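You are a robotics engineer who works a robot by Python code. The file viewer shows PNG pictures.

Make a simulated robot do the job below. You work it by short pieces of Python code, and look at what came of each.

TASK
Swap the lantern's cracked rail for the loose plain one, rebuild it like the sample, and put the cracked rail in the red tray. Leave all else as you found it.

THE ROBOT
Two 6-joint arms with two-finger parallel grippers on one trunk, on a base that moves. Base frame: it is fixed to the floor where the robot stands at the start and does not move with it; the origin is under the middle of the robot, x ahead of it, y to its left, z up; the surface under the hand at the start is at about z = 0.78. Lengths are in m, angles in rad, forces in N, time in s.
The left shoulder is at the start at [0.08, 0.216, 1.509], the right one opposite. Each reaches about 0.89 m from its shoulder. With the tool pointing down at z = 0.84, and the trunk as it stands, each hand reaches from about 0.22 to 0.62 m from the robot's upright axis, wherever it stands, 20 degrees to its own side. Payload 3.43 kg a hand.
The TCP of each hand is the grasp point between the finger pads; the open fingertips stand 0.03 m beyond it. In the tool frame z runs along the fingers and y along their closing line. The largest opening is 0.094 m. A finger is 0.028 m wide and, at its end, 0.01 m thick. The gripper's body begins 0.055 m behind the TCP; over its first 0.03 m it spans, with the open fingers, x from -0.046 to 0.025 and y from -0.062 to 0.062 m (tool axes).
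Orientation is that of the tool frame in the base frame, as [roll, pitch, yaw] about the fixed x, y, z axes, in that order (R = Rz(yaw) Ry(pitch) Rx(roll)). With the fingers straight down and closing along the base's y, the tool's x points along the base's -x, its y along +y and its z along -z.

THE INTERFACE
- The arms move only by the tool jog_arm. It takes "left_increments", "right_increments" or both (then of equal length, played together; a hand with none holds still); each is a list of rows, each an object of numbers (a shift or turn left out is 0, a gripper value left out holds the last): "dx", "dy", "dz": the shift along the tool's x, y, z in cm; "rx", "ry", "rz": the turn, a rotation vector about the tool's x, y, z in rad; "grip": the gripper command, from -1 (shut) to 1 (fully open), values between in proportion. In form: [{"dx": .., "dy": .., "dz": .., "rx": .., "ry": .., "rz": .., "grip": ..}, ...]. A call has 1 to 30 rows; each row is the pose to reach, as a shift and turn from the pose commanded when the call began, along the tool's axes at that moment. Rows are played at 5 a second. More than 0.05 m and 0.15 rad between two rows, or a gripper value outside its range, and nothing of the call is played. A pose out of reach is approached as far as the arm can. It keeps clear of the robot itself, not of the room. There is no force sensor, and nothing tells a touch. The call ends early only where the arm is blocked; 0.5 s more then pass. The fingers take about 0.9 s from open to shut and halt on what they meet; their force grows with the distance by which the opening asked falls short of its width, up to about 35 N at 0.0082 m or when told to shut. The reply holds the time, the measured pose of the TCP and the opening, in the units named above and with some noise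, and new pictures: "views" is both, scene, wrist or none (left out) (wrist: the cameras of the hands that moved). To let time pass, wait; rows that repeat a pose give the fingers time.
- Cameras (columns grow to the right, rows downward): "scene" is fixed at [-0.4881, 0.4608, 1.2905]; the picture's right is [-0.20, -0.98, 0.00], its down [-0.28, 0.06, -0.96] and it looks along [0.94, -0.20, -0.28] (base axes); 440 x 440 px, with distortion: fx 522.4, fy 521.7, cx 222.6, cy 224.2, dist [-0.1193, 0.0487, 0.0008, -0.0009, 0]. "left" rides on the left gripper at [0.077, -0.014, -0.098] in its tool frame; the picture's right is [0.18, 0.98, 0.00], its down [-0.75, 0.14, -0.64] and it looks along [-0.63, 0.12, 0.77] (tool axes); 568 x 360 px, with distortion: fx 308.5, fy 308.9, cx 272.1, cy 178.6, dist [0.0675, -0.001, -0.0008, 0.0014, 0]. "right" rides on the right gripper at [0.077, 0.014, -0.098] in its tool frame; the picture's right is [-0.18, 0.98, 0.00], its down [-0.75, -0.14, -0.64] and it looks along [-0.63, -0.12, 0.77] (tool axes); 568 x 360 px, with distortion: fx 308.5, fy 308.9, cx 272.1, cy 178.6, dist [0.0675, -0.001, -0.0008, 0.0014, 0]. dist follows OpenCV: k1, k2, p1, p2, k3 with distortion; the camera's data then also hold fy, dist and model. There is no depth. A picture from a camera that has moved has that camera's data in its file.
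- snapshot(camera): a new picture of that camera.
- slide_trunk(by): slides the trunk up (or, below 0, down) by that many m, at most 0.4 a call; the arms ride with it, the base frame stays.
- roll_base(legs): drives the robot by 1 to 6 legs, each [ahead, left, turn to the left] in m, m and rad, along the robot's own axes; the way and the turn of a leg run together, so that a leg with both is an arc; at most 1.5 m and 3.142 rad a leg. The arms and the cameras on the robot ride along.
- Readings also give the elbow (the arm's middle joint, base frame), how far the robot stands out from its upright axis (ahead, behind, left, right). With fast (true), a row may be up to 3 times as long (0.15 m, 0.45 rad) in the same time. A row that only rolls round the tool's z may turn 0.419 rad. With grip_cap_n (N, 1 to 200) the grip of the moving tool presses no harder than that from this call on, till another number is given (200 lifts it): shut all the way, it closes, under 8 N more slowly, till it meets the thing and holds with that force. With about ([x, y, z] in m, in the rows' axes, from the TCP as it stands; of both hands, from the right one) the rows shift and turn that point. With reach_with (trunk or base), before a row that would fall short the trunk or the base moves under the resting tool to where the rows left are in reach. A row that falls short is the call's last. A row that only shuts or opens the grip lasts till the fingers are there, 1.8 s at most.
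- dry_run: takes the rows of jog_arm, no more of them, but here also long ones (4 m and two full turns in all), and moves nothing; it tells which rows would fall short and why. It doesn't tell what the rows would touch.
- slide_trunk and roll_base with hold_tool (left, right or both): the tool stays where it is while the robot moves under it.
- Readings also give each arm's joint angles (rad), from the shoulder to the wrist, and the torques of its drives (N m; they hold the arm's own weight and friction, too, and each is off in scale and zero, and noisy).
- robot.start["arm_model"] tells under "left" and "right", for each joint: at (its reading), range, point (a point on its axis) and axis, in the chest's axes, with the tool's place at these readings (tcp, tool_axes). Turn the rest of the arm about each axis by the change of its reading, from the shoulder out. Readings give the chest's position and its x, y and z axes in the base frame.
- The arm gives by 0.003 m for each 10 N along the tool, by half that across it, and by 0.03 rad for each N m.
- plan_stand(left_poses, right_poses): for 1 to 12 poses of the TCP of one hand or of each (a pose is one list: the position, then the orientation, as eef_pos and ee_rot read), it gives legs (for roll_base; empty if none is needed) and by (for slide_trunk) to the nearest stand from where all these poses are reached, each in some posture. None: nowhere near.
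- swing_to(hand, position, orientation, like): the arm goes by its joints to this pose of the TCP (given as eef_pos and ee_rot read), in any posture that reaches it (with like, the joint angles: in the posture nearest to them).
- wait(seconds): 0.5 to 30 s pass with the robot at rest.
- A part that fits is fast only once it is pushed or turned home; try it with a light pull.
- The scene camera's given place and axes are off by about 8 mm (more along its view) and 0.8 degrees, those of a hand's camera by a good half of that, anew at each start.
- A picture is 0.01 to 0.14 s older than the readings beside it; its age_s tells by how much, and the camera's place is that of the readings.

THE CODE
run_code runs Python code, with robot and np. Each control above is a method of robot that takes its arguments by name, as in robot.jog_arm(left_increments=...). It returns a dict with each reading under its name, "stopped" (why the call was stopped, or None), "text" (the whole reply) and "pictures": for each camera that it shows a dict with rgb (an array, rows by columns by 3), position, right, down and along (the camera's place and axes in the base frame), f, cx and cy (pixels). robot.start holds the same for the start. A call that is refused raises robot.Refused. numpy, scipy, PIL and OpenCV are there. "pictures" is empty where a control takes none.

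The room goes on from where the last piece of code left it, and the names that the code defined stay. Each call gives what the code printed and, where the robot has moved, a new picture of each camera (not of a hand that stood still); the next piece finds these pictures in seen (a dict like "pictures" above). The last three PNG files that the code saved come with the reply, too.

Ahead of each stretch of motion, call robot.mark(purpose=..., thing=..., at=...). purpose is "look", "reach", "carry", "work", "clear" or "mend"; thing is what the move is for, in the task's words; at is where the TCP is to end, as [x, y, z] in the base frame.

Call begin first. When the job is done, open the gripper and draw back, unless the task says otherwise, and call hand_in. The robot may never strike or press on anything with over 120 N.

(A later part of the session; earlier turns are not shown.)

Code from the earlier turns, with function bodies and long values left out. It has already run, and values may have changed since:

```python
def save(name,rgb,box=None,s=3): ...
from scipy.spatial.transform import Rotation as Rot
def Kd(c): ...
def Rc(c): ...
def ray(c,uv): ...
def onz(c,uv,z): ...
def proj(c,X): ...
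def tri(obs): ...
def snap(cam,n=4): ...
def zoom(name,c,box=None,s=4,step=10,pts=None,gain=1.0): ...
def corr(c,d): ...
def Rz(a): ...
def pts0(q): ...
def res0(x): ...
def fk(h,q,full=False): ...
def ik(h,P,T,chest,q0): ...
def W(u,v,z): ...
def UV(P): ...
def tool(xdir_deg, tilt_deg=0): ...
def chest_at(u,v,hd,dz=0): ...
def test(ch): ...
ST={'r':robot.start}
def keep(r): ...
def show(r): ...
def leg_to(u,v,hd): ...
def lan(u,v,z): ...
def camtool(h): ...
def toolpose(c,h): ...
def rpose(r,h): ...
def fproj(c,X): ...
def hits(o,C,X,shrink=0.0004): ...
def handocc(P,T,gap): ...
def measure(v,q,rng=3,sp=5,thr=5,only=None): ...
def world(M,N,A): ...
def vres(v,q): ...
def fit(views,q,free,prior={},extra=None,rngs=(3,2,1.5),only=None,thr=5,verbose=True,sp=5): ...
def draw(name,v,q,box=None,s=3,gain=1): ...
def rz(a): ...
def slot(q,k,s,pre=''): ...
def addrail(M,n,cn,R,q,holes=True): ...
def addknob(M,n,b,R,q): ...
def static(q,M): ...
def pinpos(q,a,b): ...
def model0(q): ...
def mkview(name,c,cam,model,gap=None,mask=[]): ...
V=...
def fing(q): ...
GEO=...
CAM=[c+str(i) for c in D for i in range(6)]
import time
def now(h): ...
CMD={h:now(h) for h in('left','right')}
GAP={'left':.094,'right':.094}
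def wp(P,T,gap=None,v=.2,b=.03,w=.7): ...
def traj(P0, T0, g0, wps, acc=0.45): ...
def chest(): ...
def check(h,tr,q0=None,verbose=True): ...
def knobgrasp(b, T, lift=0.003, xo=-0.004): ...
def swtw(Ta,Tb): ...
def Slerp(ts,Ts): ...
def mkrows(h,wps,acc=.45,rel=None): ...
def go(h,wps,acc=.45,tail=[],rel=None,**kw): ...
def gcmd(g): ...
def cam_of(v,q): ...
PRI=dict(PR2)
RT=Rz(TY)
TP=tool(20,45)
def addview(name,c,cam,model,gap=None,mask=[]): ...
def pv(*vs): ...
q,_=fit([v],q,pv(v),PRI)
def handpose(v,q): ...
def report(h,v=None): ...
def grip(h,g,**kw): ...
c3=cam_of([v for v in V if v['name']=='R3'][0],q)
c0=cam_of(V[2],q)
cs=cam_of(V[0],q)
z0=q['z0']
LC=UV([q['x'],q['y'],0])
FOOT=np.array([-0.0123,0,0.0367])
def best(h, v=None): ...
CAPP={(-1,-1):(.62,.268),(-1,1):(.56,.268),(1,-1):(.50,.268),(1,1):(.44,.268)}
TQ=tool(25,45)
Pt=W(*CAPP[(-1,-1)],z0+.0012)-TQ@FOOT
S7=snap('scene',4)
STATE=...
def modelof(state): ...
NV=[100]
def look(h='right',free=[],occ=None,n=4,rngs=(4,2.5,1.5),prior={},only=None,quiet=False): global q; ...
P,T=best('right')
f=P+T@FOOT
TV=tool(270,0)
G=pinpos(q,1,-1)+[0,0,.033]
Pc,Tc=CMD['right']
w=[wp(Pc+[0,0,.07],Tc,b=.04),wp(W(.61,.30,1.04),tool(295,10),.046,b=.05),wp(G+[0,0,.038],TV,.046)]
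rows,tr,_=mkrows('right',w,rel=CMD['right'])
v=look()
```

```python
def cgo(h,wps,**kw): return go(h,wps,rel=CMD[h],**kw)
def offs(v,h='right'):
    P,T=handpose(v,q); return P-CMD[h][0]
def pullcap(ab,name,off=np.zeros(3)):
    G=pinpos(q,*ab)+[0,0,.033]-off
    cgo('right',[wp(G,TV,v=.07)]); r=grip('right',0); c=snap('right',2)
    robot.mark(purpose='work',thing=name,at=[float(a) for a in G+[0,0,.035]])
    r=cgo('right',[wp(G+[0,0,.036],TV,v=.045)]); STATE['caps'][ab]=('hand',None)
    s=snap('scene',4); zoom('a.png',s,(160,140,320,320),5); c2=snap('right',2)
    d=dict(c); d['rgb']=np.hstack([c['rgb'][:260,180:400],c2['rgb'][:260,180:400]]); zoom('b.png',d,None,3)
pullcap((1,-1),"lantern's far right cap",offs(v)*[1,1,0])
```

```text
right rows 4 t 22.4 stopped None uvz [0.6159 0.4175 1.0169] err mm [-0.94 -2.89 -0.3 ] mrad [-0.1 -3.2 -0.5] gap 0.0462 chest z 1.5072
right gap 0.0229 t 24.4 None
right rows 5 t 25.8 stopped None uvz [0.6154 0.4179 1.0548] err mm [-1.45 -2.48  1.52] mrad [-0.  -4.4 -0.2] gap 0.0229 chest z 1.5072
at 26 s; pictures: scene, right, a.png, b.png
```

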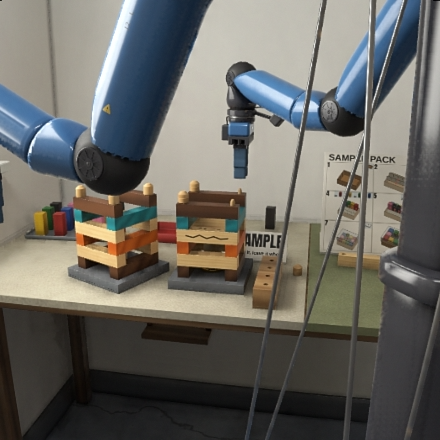

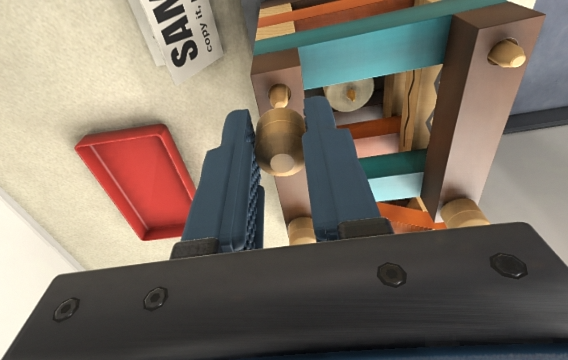

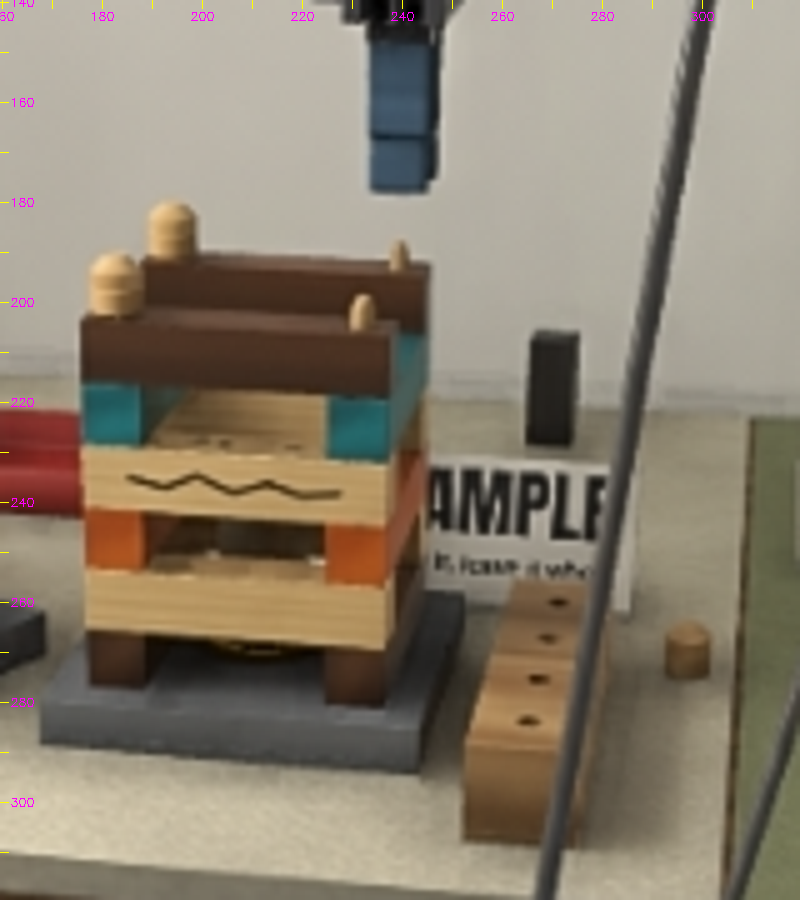

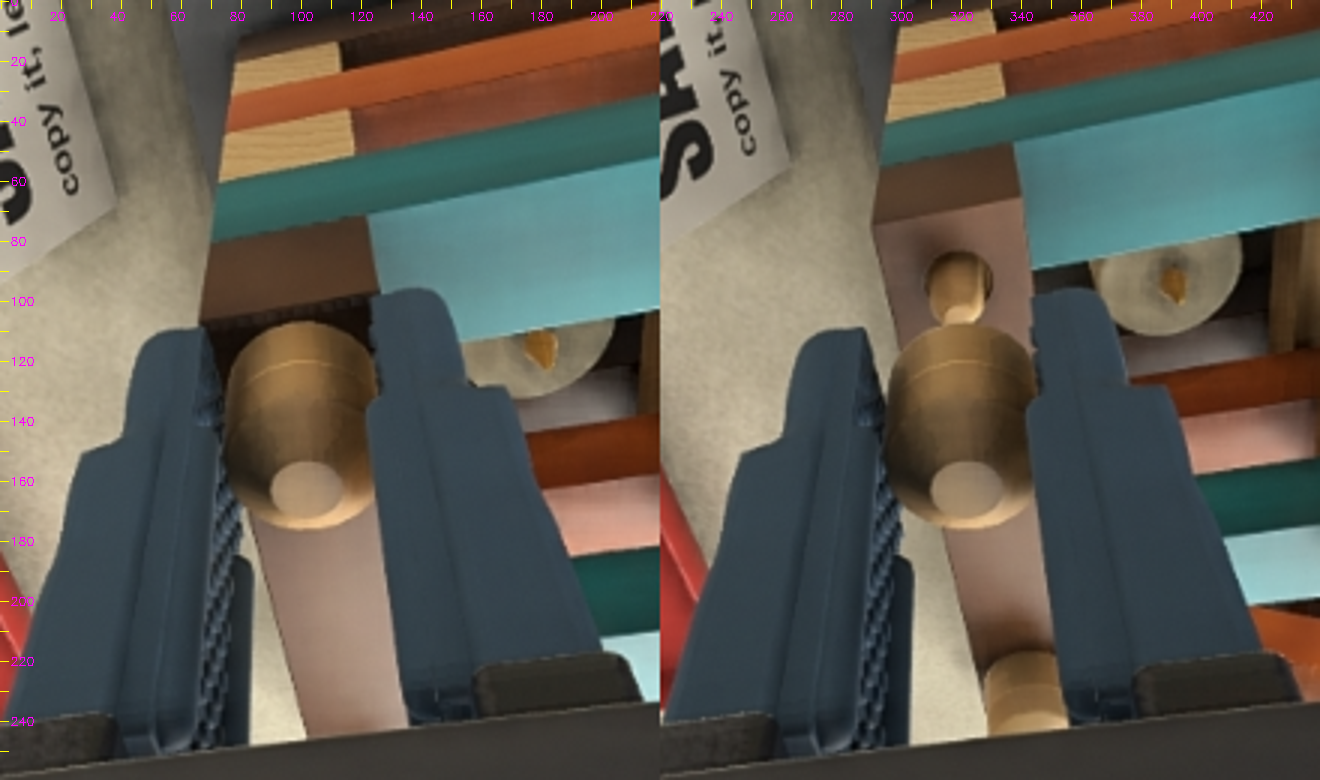

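```python
CAPP={(-1,-1):(.62,.268),(1,-1):(.56,.268),(1,1):(.50,.268),(-1,1):(.44,.268)}
CN={(-1,-1):'c1',(1,-1):'c2',(1,1):'c3',(-1,1):'c4'}
def via_u(u): return W(max(u,.585),.305,1.04)
def parkcap(ab,name):
    Pt=W(*CAPP[ab],z0+.0338); Pc,_=CMD['right']; u,vv,z=UV(Pc)
    robot.mark(purpose='carry',thing=name,at=[float(a) for a in Pt])
    w=[wp(W(max(u,.53),.40,1.055),TV,b=.03)] if vv>.45 else []
    w+=[wp(W(max(u-.02,.56),.31,1.04 if u>.56 else 1.025),TV,b=.05),wp(Pt+[0,0,.06],TV,b=.04),wp(Pt,TV,v=.06)]
    cgo('right',w); q[CN[ab]+'x'],q[CN[ab]+'y']=Pt[:2]; STATE['caps'][ab]=('table',CN[ab])
    robot.mark(purpose='clear',thing=name,at=[float(a) for a in Pt+[0,0,.06]])
    grip('right',.04); return snap('right',3)
def overlantern(G,name,T=None,gap=.046,dz=.038):
    T=TV if T is None else T; Pc,Tc=CMD['right']; u,vv,z=UV(G)
    robot.mark(purpose='reach',thing=name,at=[float(a) for a in G])
    w=[wp(Pc+[0,0,.06],Tc,b=.04),wp(W(max(u-.02,.56),.31,1.04 if u>.56 else 1.025),T,gap,b=.05)]
    if vv>.45: w.append(wp(W(max(u,.53),.40,1.055),T,gap,b=.03))
    w.append(wp(G+[0,0,dz],T,gap)); return cgo('right',w)
c=parkcap((1,-1),'second cap of the lantern'); zoom('b.png',c,None,2)
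overlantern(pinpos(q,1,1)+[0,0,.033],"lantern's far left cap"); v=look(); draw('a.png',v,q,None,2.5)
```

```text
right rows 15 t 29.2 stopped None uvz [0.5599 0.2665 0.8152] err mm [-0.07 -1.48  2.11] mrad [ 0.2 -4.6  0. ] gap 0.0229 chest z 1.5072
right gap 0.0399 t 30.0 None
right rows 14 t 33.9 stopped None uvz [0.6162 0.5322 1.0549] err mm [-0.24 -2.01 -0.33] mrad [ 2.   3.1 -0.5] gap 0.046 chest z 1.5072
R102 594 med|e| 0.21; 
 view dev [-0.3 -2.4 -0.3  1.5  0.8  0.2] true-cmd mm [ 0.8 -0.7 -0.1] mrad [ 2.7  0.8 -0.8] {}
at 34 s; pictures: scene, right, b.png, a.png
```

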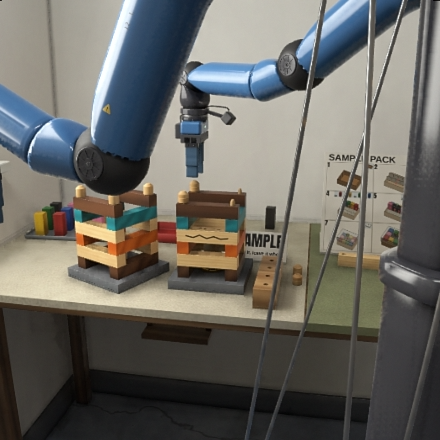

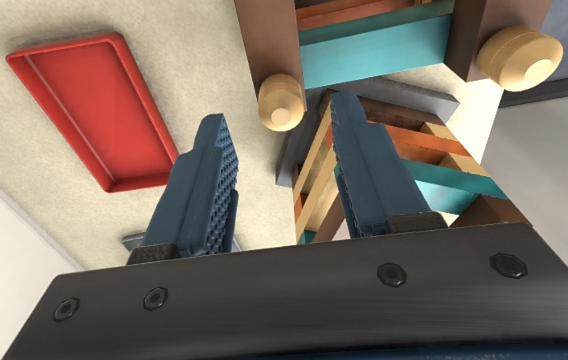

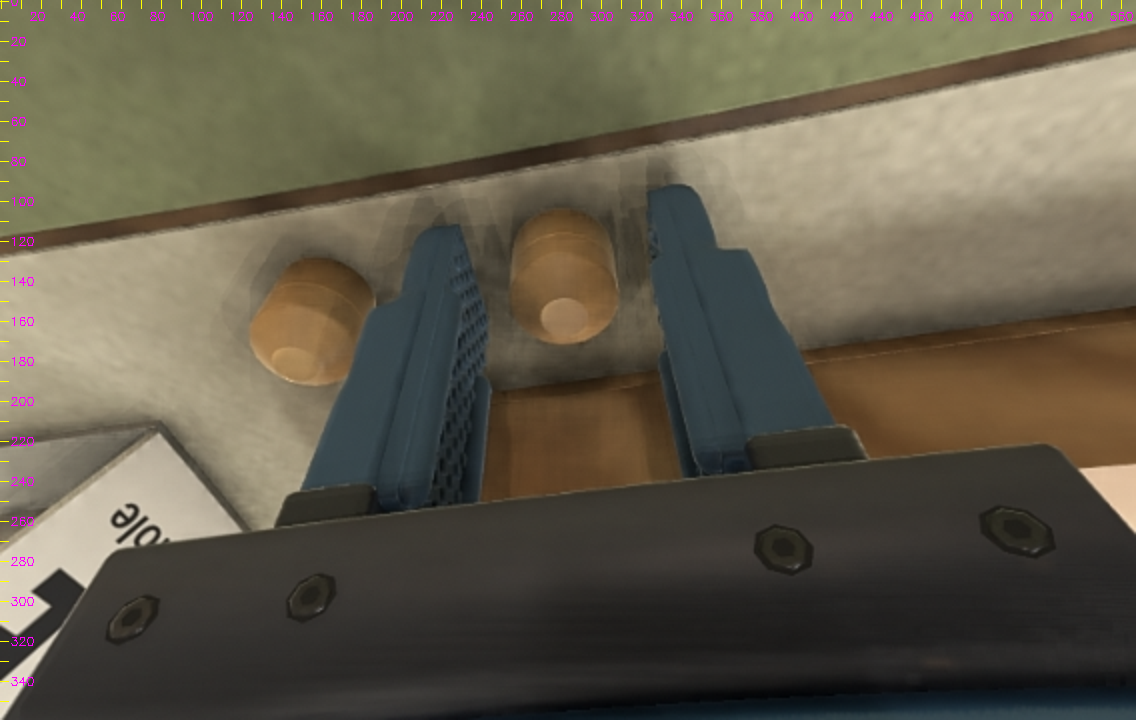

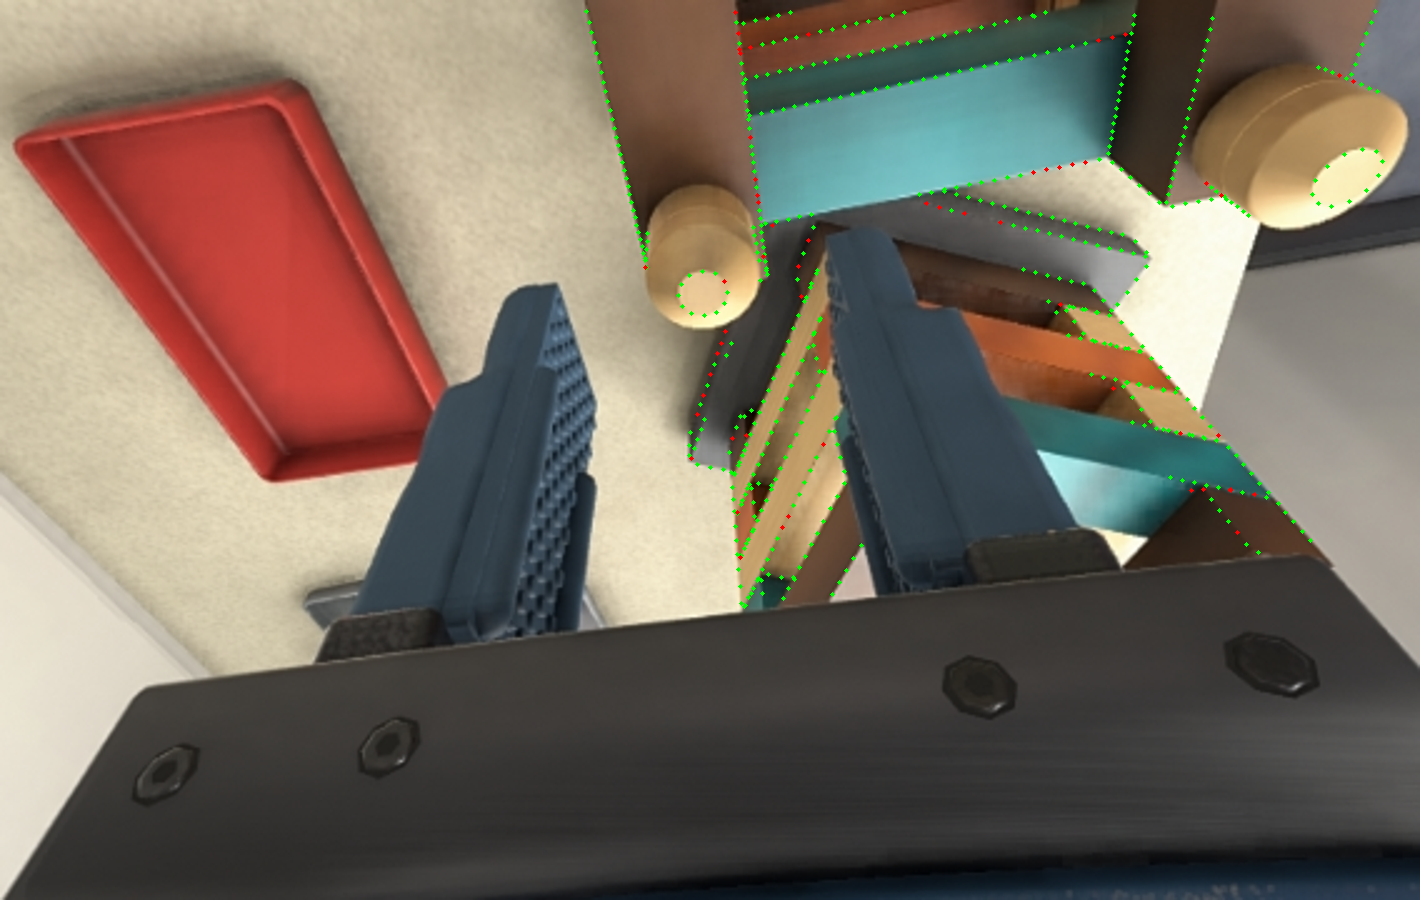

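```python
from scipy.sparse import lil_matrix
def bigfit(views,q,glob,prior,extra=None,rngs=(2,1.5),sp=7,iters=4):
    # Gauss-Newton with per-view blocks
    q=dict(q); free=list(glob)+pv(*views); ix={k:i for i,k in enumerate(free)}
    for rng in rngs:
        for v in views: measure(v,q,rng,sp=sp)
        for it in range(iters):
            H=np.zeros((len(free),)*2); g=np.zeros(len(free))
            for v in views:
                if v['obs'] is None: continue
                e=vres(v,q); w=(v['obs']['w']/.35)**2; w=w/(1+w*e*e); w=w*min(1,300/len(e))
                if it==0:
                    ks=[k for k in glob if not(k[:-1] in('scene','left','right') and k[:-1]!=v['cam'])]+pv(v); J=[]
                    for k in ks: qq=dict(q); qq[k]+=1e-5; J.append((vres(v,qq)-e)/1e-5)
                    v['J']=(np.array([ix[k] for k in ks]),np.array(J).T)
                I,J=v['J']; H[np.ix_(I,I)]+=J.T@(J*w[:,None]); g[I]+=J.T@(w*e)
            for k in free:
                m,s=prior.get(k,(q[k],.01)); H[ix[k],ix[k]]+=1/s**2; g[ix[k]]+=(q[k]-m)/s**2
            if extra:
                e=extra(q); J=[]
                for k in free: qq=dict(q); qq[k]+=1e-5; J.append((extra(qq)-e)/1e-5)
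                J=np.array(J).T; H+=J.T@J; g+=J.T@e
            d=-np.linalg.solve(H,g)
            for k in free: q[k]+=d[ix[k]]
    sd=dict(zip(free,np.sqrt(np.diag(np.linalg.inv(H)))))
    for v in views: print(v['name'],'%.2f'%np.median(np.abs(vres(v,q))),np.round([q[k]*1000 for k in pv(v)],1))
    return q,sd
NV[0]+=1; vv_=addview('R%d'%NV[0],c,'right',modelof(STATE),.04); V.append(vv_)
q['pt']=.0022
q,_=fit([vv_],q,['c1x','c1y','c2x','c2y'],PRI,rngs=(8,5,2),only=lambda n:n[0]=='c')
for k in PRI:
    if '_' in k and k[-1] in '345': PRI[k]=(0,.0008)
t0=time.time(); q,sd=bigfit(V,q,GEO+CAM+['pr','pt','ph','c1x','c1y','c2x','c2y'],PRI,fing); print(time.time()-t0)
print({k:(round(float(q[k]),4),round(float(sd[k]),4)) for k in GEO+CAM+['pr','pt','ph']})
print(UV([q['c1x'],q['c1y'],0]),UV([q['c2x'],q['c2y'],0]))
v=[a for a in V if a['name']=='R102'][0]; P,T=handpose(v,q); print('hand - cap',UV(P-pinpos(q,1,1)),'true-cmd',UV(offs(v)))
c102=cam_of(v,q); print('tray',UV(onz(c102,[(7,57),(117,32),(108,193)],z0+.022)),UV(onz(c102,[(26,55),(109,42),(115,181)],z0+.003)))
```

```text
R103 39 med|e| 0.15; 
Traceback (most recent call last):
  File "code22", line 34, in <module>
    t0=time.time(); q,sd=bigfit(V,q,GEO+CAM+['pr','pt','ph','c1x','c1y','c2x','c2y'],PRI,fing); print(time.time()-t0)
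                         ~~~~~~^^^^^^^^^^^^^^^^^^^^^^^^^^^^^^^^^^^^^^^^^^^^^^^^^^^^^^^^^^^^^^^
  File "code22", line 15, in bigfit
    for k in ks: qq=dict(q); qq[k]+=1e-5; J.append((vres(v,qq)-e)/1e-5)
                             ~~^^^
KeyError: 'L0_0'
at 34 s; pictures: none, as the robot has not moved
```

```python
for i in range(6): q['L0_%d'%i]=0.; PRI['L0_%d'%i]=(0,.002 if i<3 else .0008)
t0=time.time(); q,sd=bigfit(V,q,GEO+CAM+['pr','pt','ph','c1x','c1y','c2x','c2y'],PRI,fing); print(time.time()-t0)
print({k:(round(float(q[k]),4),round(float(sd[k]),4)) for k in GEO+CAM+['pr','pt','ph']})
print(UV([q['c1x'],q['c1y'],0]),UV([q['c2x'],q['c2y'],0]))
v=[a for a in V if a['name']=='R102'][0]; P,T=handpose(v,q); print('hand - cap',UV(P-pinpos(q,1,1)),'true-cmd',UV(offs(v)))
c102=cam_of(v,q); print('tray',UV(onz(c102,[(7,57),(117,32),(108,193)],z0+.022)),UV(onz(c102,[(26,55),(109,42),(115,181)],z0+.003)))
```

```text
S1 0.20 []
S0 0.21 []
R0 0.14 [ 2.   1.4 -0.5 -0.5  0.4 -0. ]
R1 0.17 [ 0.3 -0.1 -0.6 -0.7 -0.2  0.3]
L0 0.13 [-0.2 -0.5  1.1 -0.   0.1  0. ]
R2 0.20 [ 0.6  0.9  0.6 -0.4 -0.3  0.4]
R3 0.24 [-0.3 -0.6  0.6  0.5 -0.4  0. ]
R4 0.22 [ 0.3  0.6  1.  -0.3  1.3 -1.1]
R101 0.22 [ 0.1 -0.5 -0.2 -0.1  1.3 -0.4]
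R102 0.20 [-0.2 -1.2 -0.4  0.8  0.5  0.5]
R103 0.15 [-0.8 -0.1  0.4 -0.4 -0.9 -0.1]
3.432121753692627
{'x': (0.6992, 0.0005), 'y': (0.2254, 0.0002), 'yaw': (-0.3941, 0.0013), 'z0': (0.7801, 0.001), 'B': (0.1804, 0.0003), 'bh': (0.0238, 0.0001), 'Lr': (0.1419, 0.0002), 'w': (0.0276, 0.0001), 'h': (0.0302, 0.0001), 'p': (0.1142, 0.0002), 'sx': (0.7707, 0.0006), 'sy': (0.4526, 0.0004), 'syaw': (-0.832, 0.0014), 'bx': (0.5998, 0.0005), 'by': (0.1114, 0.0003), 'byaw': (-0.3918, 0.0017), 'bz': (0.0459, 0.0002), 'bp': (0.0501, 0.0001), 'bL': (0.2105, 0.0006), 'bW': (0.0504, 0.0002), 'rx': (0.6865, 0.0008), 'ry': (-0.1839, 0.0008), 'ryaw': (-0.5168, 0.0033), 'hr': (0.0058, 0.0002), 'bhr': (0.0053, 0.0001), 'kr': (0.012, 0.0), 'kh': (0.0271, 0.0001), 'kt': (0.005, 0.0), 'fg': (0.0972, 0.0008), 'fw': (0.0139, 0.0002), 'fz': (0.0299, 0.0003), 'scene0': (-0.011, 0.001), 'scene1': (0.014, 0.0016), 'scene2': (-0.0031, 0.0005), 'scene3': (-0.004, 0.0019), 'scene4': (0.0028, 0.0014), 'scene5': (0.0061, 0.002), 'right0': (0.0021, 0.0008), 'right1': (-0.0009, 0.0009), 'right2': (-0.0009, 0.0012), 'right3': (-0.0035, 0.0004), 'right4': (0.0011, 0.0005), 'right5': (0.0029, 0.001), 'left0': (-0.0026, 0.0022), 'left1': (0.0035, 0.0023), 'left2': (-0.0065, 0.0021), 'left3': (0.0013, 0.0011), 'left4': (-0.0003, 0.0011), 'left5': (-0.0003, 0.0013), 'pr': (0.005, 0.01), 'pt': (0.0026, 0.0001), 'ph': (0.0134, 0.0001)}
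[0.6202 0.2685 0.    ] [0.5597 0.2663 0.    ]
hand - cap [ 0.0007 -0.001   0.0705] true-cmd [ 0.0003 -0.0012  0.0001]
tray [[0.9086 0.5274 0.8013]
 [0.7821 0.5221 0.8013]
 [0.91   0.7288 0.8013]] [[0.9033 0.5323 0.7823]
 [0.8056 0.5336 0.7823]
 [0.9032 0.7223 0.7823]]
at 34 s; pictures: none, as the robot has not moved
```

```python
z0=q['z0']
pullcap((1,1),"lantern's far left cap",offs(v)*[1,1,0]*.8)
```

```text
right rows 4 t 35.0 stopped None uvz [0.6154 0.5338 1.0191] err mm [-0.43 -1.06  1.21] mrad [3.4 3.6 0.1] gap 0.046 chest z 1.5072
right gap 0.0226 t 36.4 None
right rows 5 t 37.9 stopped None uvz [0.615  0.5328 1.0561] err mm [-0.83 -2.09  2.22] mrad [0.6 1.8 0.5] gap 0.0226 chest z 1.5072
at 38 s; pictures: scene, right, a.png, b.png
```

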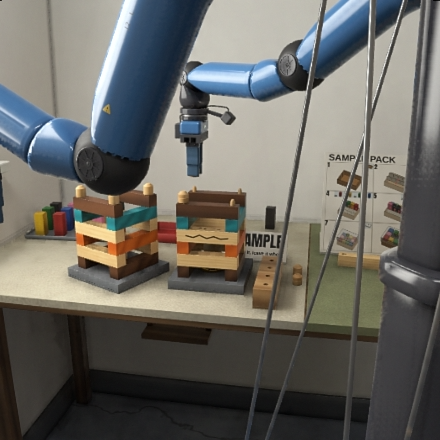

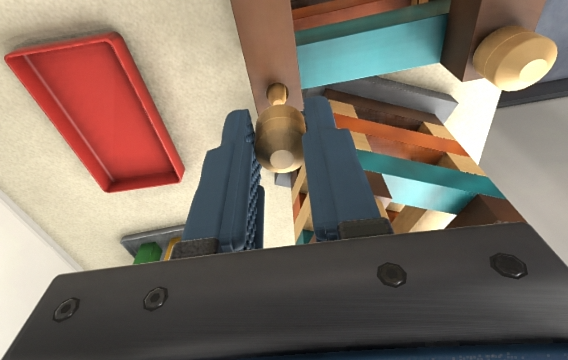

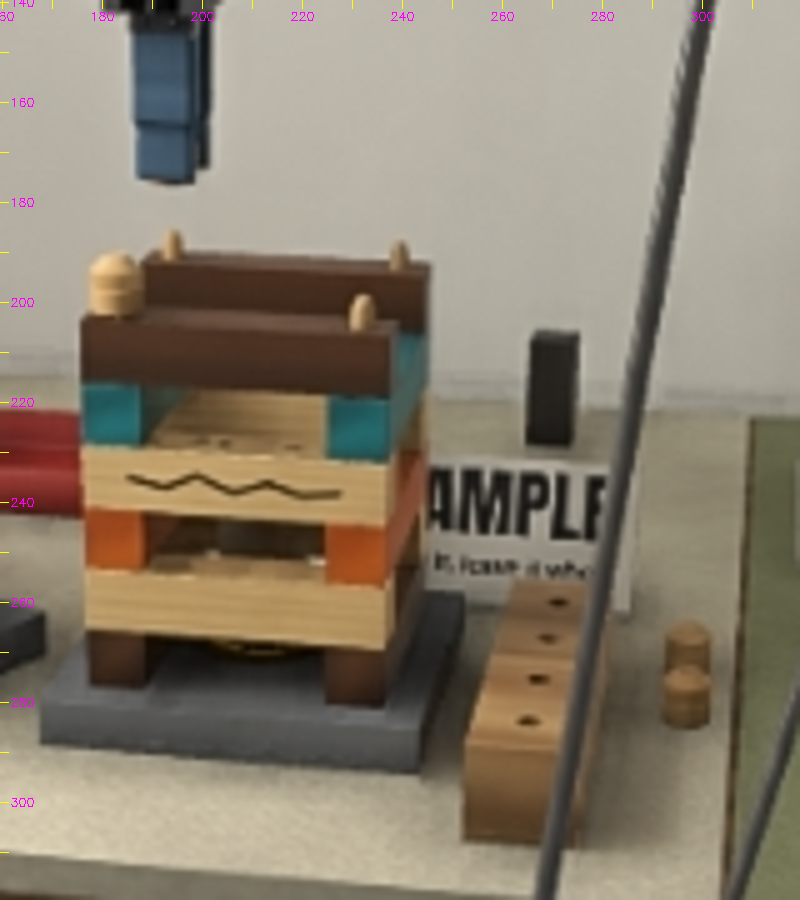

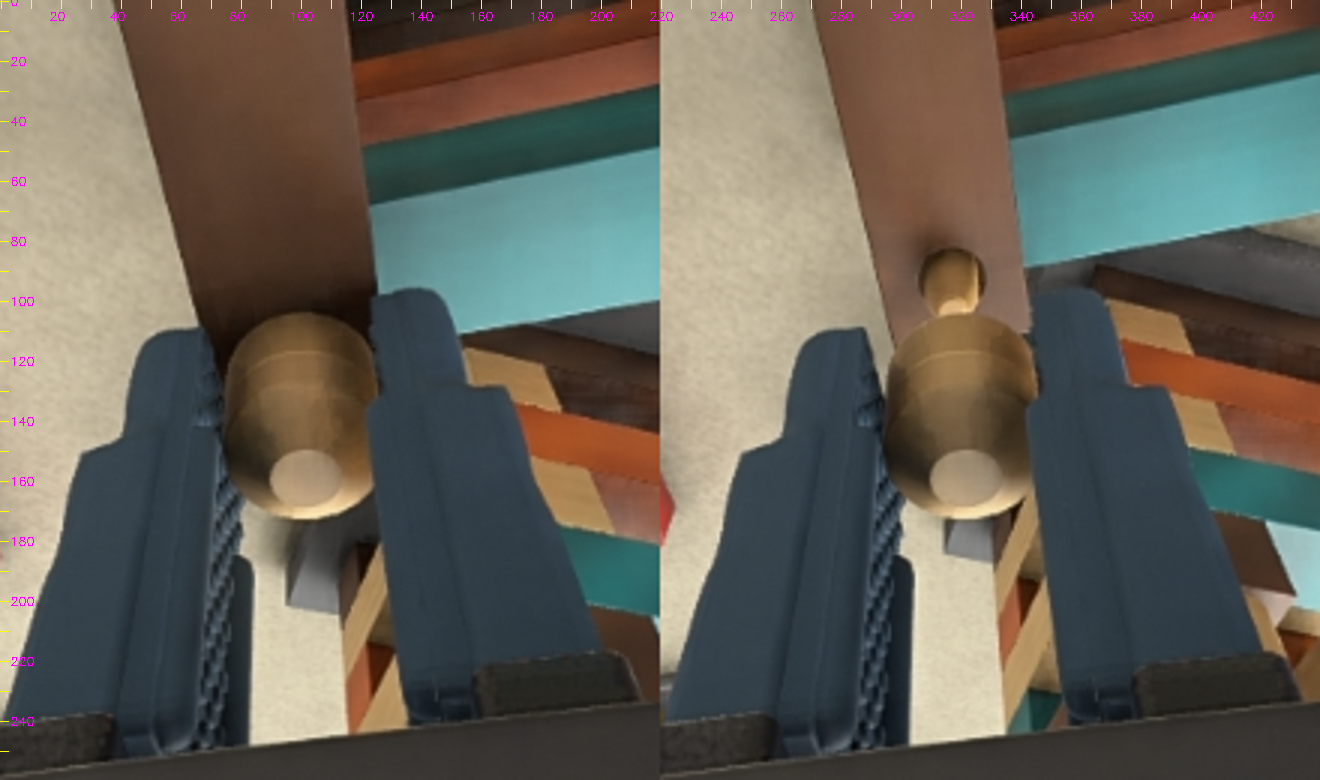

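```python
def parkcap(ab,name,hz=.0325):
    Pt=W(*CAPP[ab],z0+hz); Pc,_=CMD['right']; u,vv,z=UV(Pc)
    robot.mark(purpose='carry',thing=name,at=[float(a) for a in Pt])
    w=[wp(W(max(u,.53),.40,1.055),TV,b=.03)] if vv>.45 else []
    w+=[wp(W(max(u-.02,.56),.31,1.04 if u>.56 else 1.025),TV,b=.05),wp(Pt+[0,0,.06],TV,b=.04),wp(Pt,TV,v=.06)]
    cgo('right',w); q[CN[ab]+'x'],q[CN[ab]+'y']=Pt[:2]; STATE['caps'][ab]=('table',CN[ab])
    robot.mark(purpose='clear',thing=name,at=[float(a) for a in Pt+[0,0,.06]])
    grip('right',.04); return snap('right',3)
c=parkcap((1,1),'third cap of the lantern'); zoom('b.png',c,(100,40,460,260),3); C3=c
overlantern(pinpos(q,-1,1)+[0,0,.033],"lantern's near left cap"); v=look()
```

```text
right rows 18 t 41.7 stopped None uvz [0.4995 0.2681 0.8139] err mm [-0.45  0.15  1.22] mrad [2.3 0.6 0.6] gap 0.0226 chest z 1.5072
right gap 0.0401 t 42.4 None
right rows 14 t 45.6 stopped None uvz [0.5002 0.5311 1.0564] err mm [-1.58 -2.74  0.51] mrad [-0.3 -2.4  0.3] gap 0.0458 chest z 1.5072
R104 671 med|e| 0.26; 
 view dev [-1.9  0.5  0.5  0.1  0.  -0.8] true-cmd mm [-1.4 -2.7 -0.3] mrad [-2.3 -2.7  0.8] {}
at 46 s; pictures: scene, right, b.png
```

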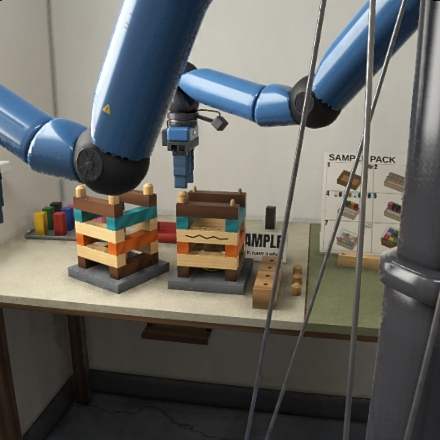

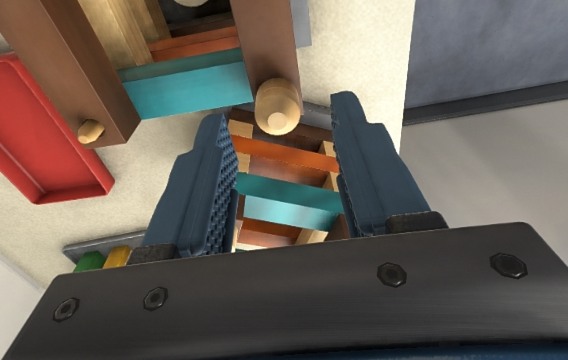

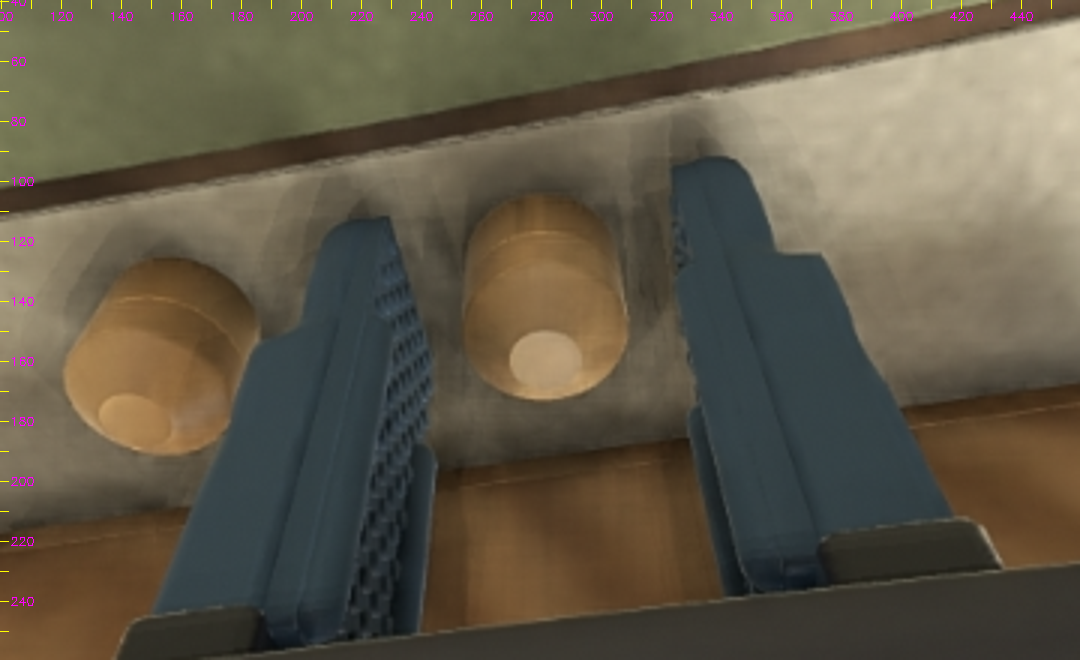

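```python
pullcap((-1,1),"lantern's near left cap",offs(v)*[1,1,0]*.7)
v=look(occ=lambda P,T:[('cocc',P+T@np.array([0,0,.019]),T,(.0135,.0135,.016))]); print(UV(handpose(v,q)[0]-pinpos(q,-1,1)))
```

```text
right rows 4 t 46.9 stopped None uvz [0.5027 0.5328 1.0192] err mm [-0.11 -2.98  1.34] mrad [ 2.3 -3.9 -2.6] gap 0.0458 chest z 1.5072
right gap 0.0227 t 48.2 None
right rows 5 t 49.7 stopped None uvz [0.5026 0.5333 1.0565] err mm [-0.23 -2.46  2.6 ] mrad [-0.4 -2.4  0.1] gap 0.0227 chest z 1.5072
R105 418 med|e| 0.24; 
 view dev [ 0.7  1.9  1.7  0.2 -0.2 -0.2] true-cmd mm [ 0.  -2.6  2.4] mrad [-0.5 -0.4  1.8] {}
[ 0.001  -0.0007  0.0714]
at 50 s; pictures: scene, right, a.png, b.png
```

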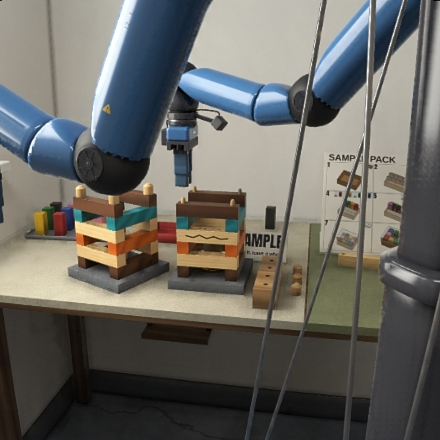

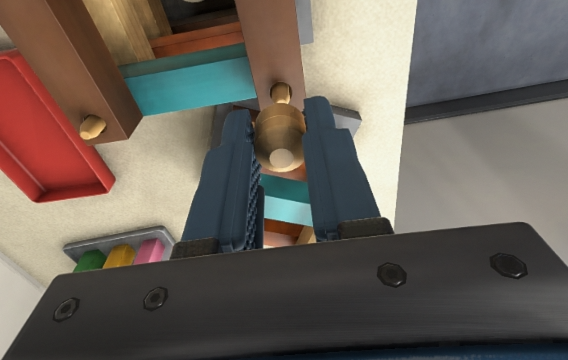

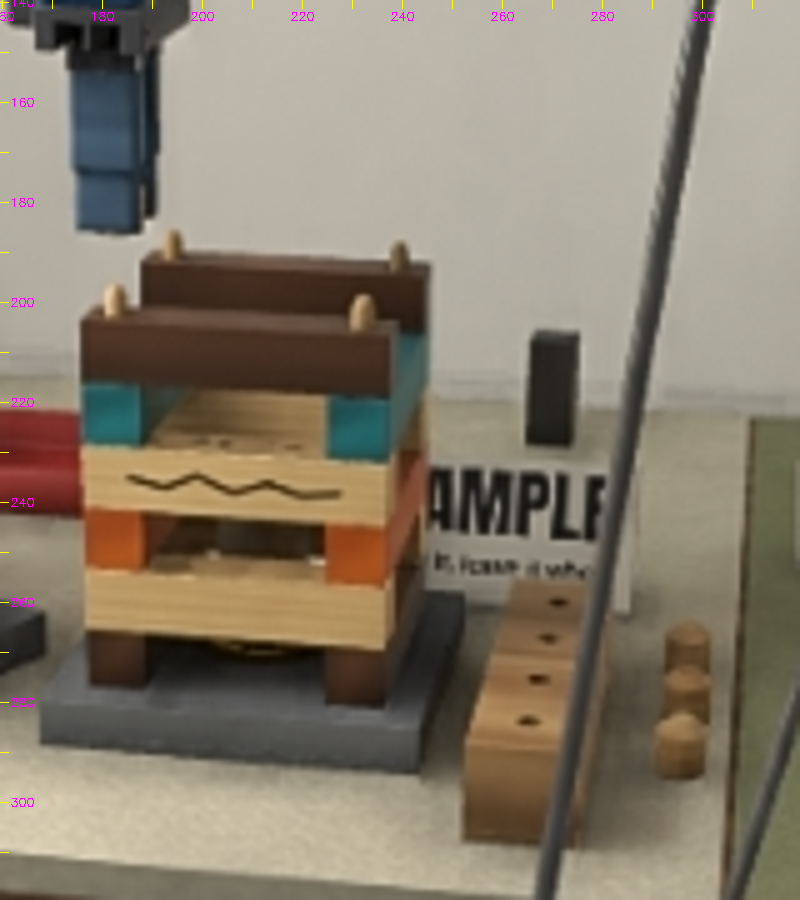

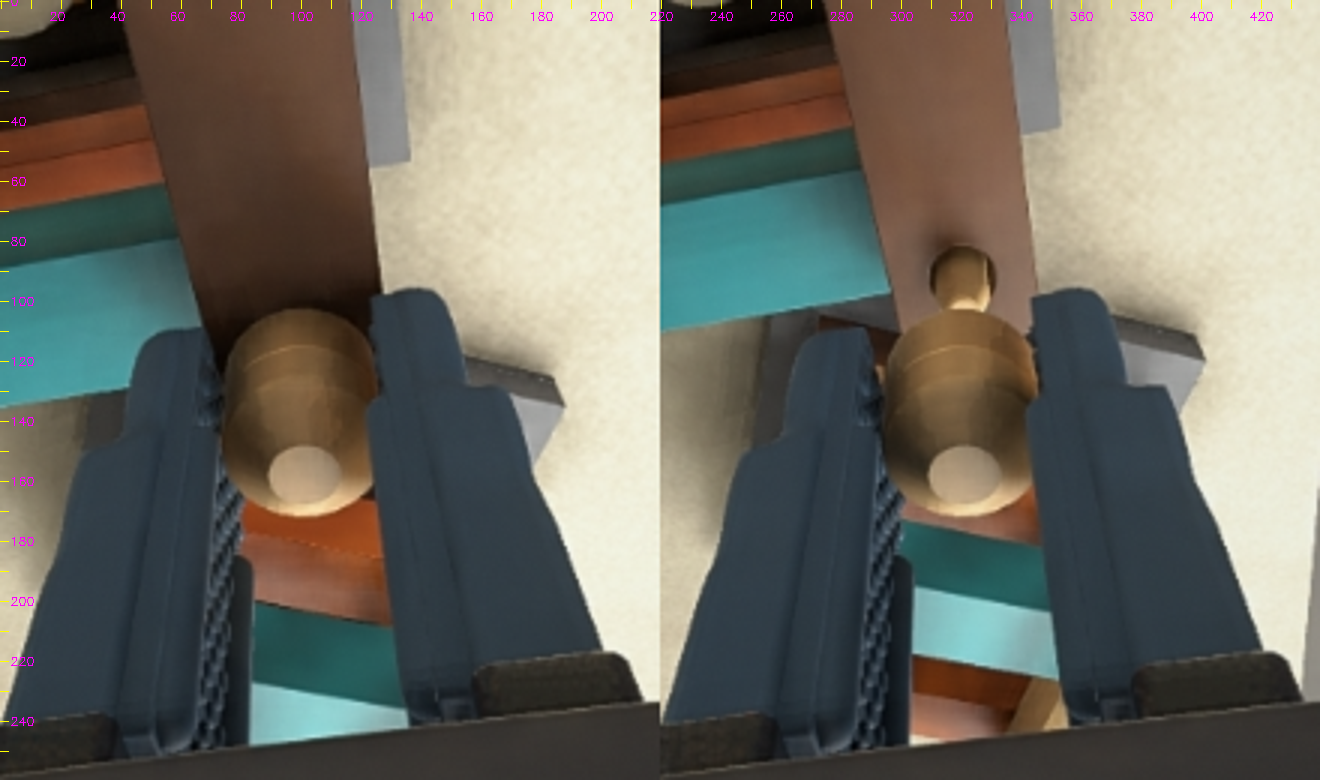

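```python
def boxpts(lo,hi,st=.01):
    g=np.array(np.meshgrid(*[np.linspace(a,b,max(2,int((b-a)/st)+1)) for a,b in zip(lo,hi)],indexing='ij')).reshape(3,-1).T
    m=np.any(np.isclose(g,lo)|np.isclose(g,hi),1); return g[m]
def handpts(h,gap,held=None):
    s=1 if h=='right' else -1
    o={'tips':np.vstack([boxpts((-.014,gap/2,.005),(.014,gap/2+.011,.03),.007),boxpts((-.014,-gap/2-.011,.005),(.014,-gap/2,.03),.007)]),
       'fing':np.vstack([boxpts((-.019,gap/2,-.055),(.019,gap/2+.017,.005)),boxpts((-.019,-gap/2-.017,-.055),(.019,-gap/2,.005))]),
       'body':np.vstack([boxpts((-.025,-.062,-.1),(.025,.062,-.055),.007),boxpts((-.046,-.02,-.1),(0,.02,-.055),.007),boxpts((-.05,-.05,-.25),(.05,.05,-.1),.015)]),
       'cam':boxpts((.04,s*.014-.022,-.135),(.105,s*.014+.022,-.085))}
    if held is not None: o['held']=boxpts((held-.071,-.014,.006),(held+.071,.014,.036),.004)
    return o
def obstacles():
    M={n:o for n,o in modelof(STATE)(q).items() if o[0]!='hole'}
    for a in(-1,1):
        for b in(-1,1): M['P%+d%+d'%(a,b)]=('cyl',pinpos(q,a,b)+[0,0,-.086],np.eye(3),(.005,.005,.1))
    def B(n,lo,hi): M[n]=('box',W(*((np.array(lo)+hi)/2)),RT,tuple((np.array(hi)-lo)/2))
    B('poster',(.787,-.3,.78),(.87,.216,1.08)); B('box',(.38,-.25,.78),(.575,.008,.87)); B('sign',(.685,.30,.78),(.75,.46,.85)); B('tray',(.78,.52,.78),(.915,.735,.805))
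    return M
def sdf(o,X):
    k,cn,R,hf=o; Y=np.abs((X-cn)@R)
    d=np.c_[np.hypot(Y[:,0],Y[:,1])-hf[0],Y[:,2]-hf[2]] if k in('cyl','cocc') else Y-np.array(hf)
    return np.linalg.norm(np.maximum(d,0),axis=1)+np.minimum(d.max(1),0)
def clearance(h,tr,held=None,ign=(),lim=.012,start=None):
    M=obstacles(); res={}; seq=[(CMD[h] if start is None else start)+(GAP[h],)]+list(tr); fine=[]
    for a,b in zip(seq[:-1],seq[1:]): fine+=[((a[0]+b[0])/2,b[1],b[2]),b]
    for i,(P,T,g) in enumerate(fine):
        for part,pts in handpts(h,max(g,.028 if held is not None else .024),held).items():
            X=P+pts@T.T; cn=X.mean(0); rad=np.linalg.norm(X-cn,axis=1).max()
            for n,o in M.items():
                if n in ign or n.startswith('post') or sdf(o,cn[None])[0]>rad+lim: continue
                d=sdf(o,X).min()
                if d<lim and d<res.get((part,n),(9,))[0]: res[(part,n)]=(round(float(d),4),i/2)
    print(' close:',res); return res
def plan(h,w,held=None,ign=(),**kw):
    rows,tr,_=mkrows(h,w,rel=CMD[h],**kw); check(h,tr,None,False); clearance(h,tr,held,ign); d=robot.dry_run(**{h+'_increments':rows[:30]}); print(' ',d['text'][:200]); return tr
c=parkcap((-1,1),'fourth cap of the lantern',.033); zoom('b.png',c,(100,40,460,260),3); C4=c
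SH=.008
def railgrasp(k,s):
    cn,R=slot(q,k,s); T=tool(180 if k%2 else 270,0); return cn+[0,0,q['h']/2+.006]+T[:,0]*SH,T
G,T=railgrasp(6,1)
overlantern(G,"lantern's far brown rail",T,.052,.05); v=look(); print(UV(G)); draw('a.png',v,q,None,2.5)
```

```text
right rows 18 t 53.7 stopped None uvz [0.4402 0.2664 0.8149] err mm [ 0.24 -1.58  1.72] mrad [ 0.2 -3.3 -1.1] gap 0.0227 chest z 1.5072
right gap 0.0399 t 54.7 None
right rows 14 t 58.1 stopped None uvz [0.6165 0.4672 1.0426] err mm [ 0.44 -1.58  1.65] mrad [ 4.1 -2.6 -1. ] gap 0.0517 chest z 1.5072
R106 498 med|e| 0.21; 
 view dev [-1.8  1.2  0.7 -0.9 -0.6  0.1] true-cmd mm [-0.1 -2.5  1.7] mrad [ 1.9 -2.2 -0.3] {}
[0.616  0.4688 0.9909]
at 58 s; pictures: scene, right, b.png, a.png
```

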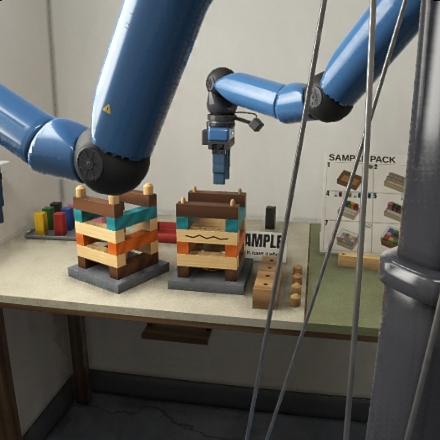

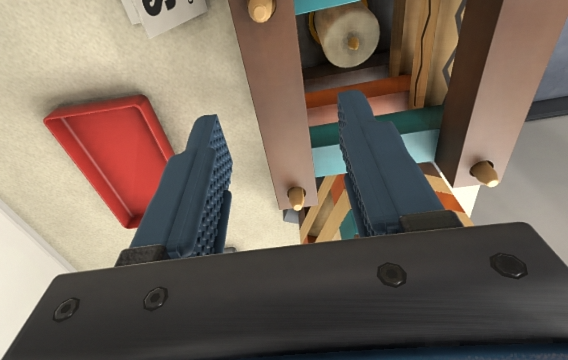

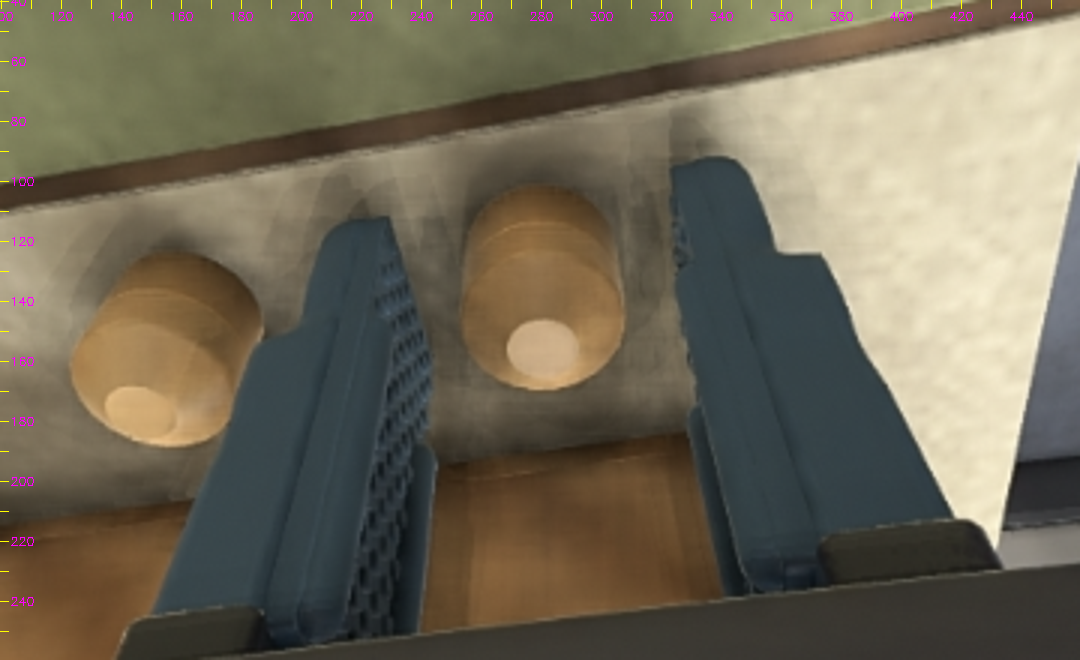

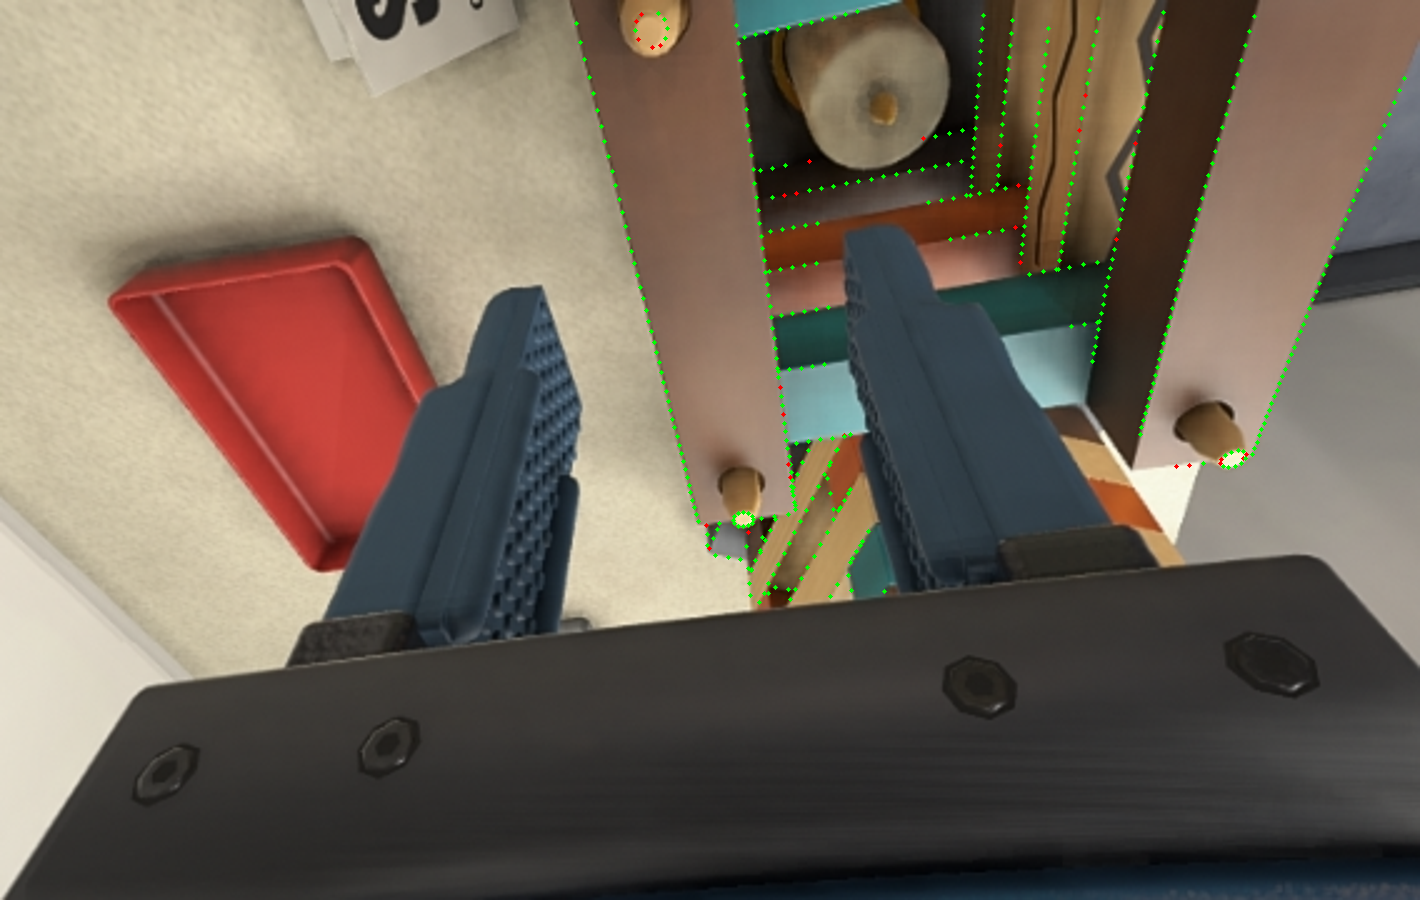

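```python
def sync(v,h='right',g=.8,gr=.7):
    P,T=handpose(v,q); Pc,Tc=CMD[h]; CMD[h]=(Pc+g*(P-Pc),Rot.from_rotvec(gr*Rot.from_matrix(T@Tc.T).as_rotvec()).as_matrix()@Tc)
sync(v)
def heldmodel(state,v,nm='H'):
    base=modelof(state)
    def m(q):
        M=base(q); P,T=handpose(v,q); n=v['name']
        R=T@Rot.from_rotvec([q[nm+'rx'],q[nm+'ry'],q[nm+'rz']]).as_matrix()@np.diag([1,-1,-1.])
        addrail(M,'held',P+T@np.array([q[nm+'x'],q[nm+'y'],q[nm+'z']]),R,q); return M
    return m
HK=['Hx','Hy','Hz','Hrx','Hry','Hrz']
def lookheld(h='right',x0=-SH,zz=.021,n=4):
    global q
    NV[0]+=1; c=snap(h,n); v=addview(h[0].upper()+str(NV[0]),c,h,None,ST['r'][h+'_finger_gap']); v['model']=heldmodel(STATE,v)
    q.update(Hx=x0,Hy=0,Hz=zz,Hrx=0,Hry=0,Hrz=0); pr=dict(Hx=(x0,.003),Hy=(0,.0007),Hz=(zz,.002),Hrx=(0,.005),Hry=(0,.02),Hrz=(0,.005))
    q,sd=fit([v],q,pv(v)+HK,{**PRI,**pr},rngs=(7,4,2.5,1.5))
    P,T=handpose(v,q); Pc,Tc=CMD[h]
    print(' view dev',np.round([q[k]*1000 for k in pv(v)],1),'true-cmd mm',np.round(UV(P-Pc)*1000,1),'mrad',np.round(UV(Rot.from_matrix(T@Tc.T).as_rotvec())*1000,1),'held',np.round([q[k]*1000 for k in HK],1),'sd',np.round([sd.get(k,0)*1000 for k in HK],1))
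    return v
def liftrail(k,s,name,h='right',G=None,T=None,top=1.052):
    if G is None: G,T=railgrasp(k,s)
    cgo(h,[wp(G,T,v=.08)]); grip(h,0)
    U=G.copy(); U[2]=top; robot.mark(purpose='work',thing=name,at=[float(a) for a in U])
    cgo(h,[wp(U,T,v=.05)]); STATE['rails'][(k,s)]=('hand',None)
    v=lookheld(h); draw('a.png',v,q,None,2.5); zoom('b.png',snap('scene',4),(160,140,320,320),5); return v
v=liftrail(6,1,"lantern's far brown rail")
```

```text
right rows 5 t 59.7 stopped None uvz [0.6164 0.4686 0.9928] err mm [ 0.31 -0.21  1.95] mrad [ 2.8 -2.5 -0.4] gap 0.0517 chest z 1.5072
right gap 0.0268 t 61.4 None
right rows 7 t 63.3 stopped None uvz [0.615  0.4697 1.0516] err mm [-1.03  0.87 -0.44] mrad [ 1.6 -2.5 -2.3] gap 0.0268 chest z 1.5072
R107 449 med|e| 0.16; 
 view dev [-0.   1.5  1.4 -0.2 -0.3  0.4] true-cmd mm [-1.1  0.5 -0.1] mrad [ 1.  -1.2 -0.9] held [-8.   0.4 21.2  0.2 -5.5  1.7] sd [ 0.2  0.1  0.5  5.  10.6  2.4]
at 63 s; pictures: scene, right, a.png, b.png
```

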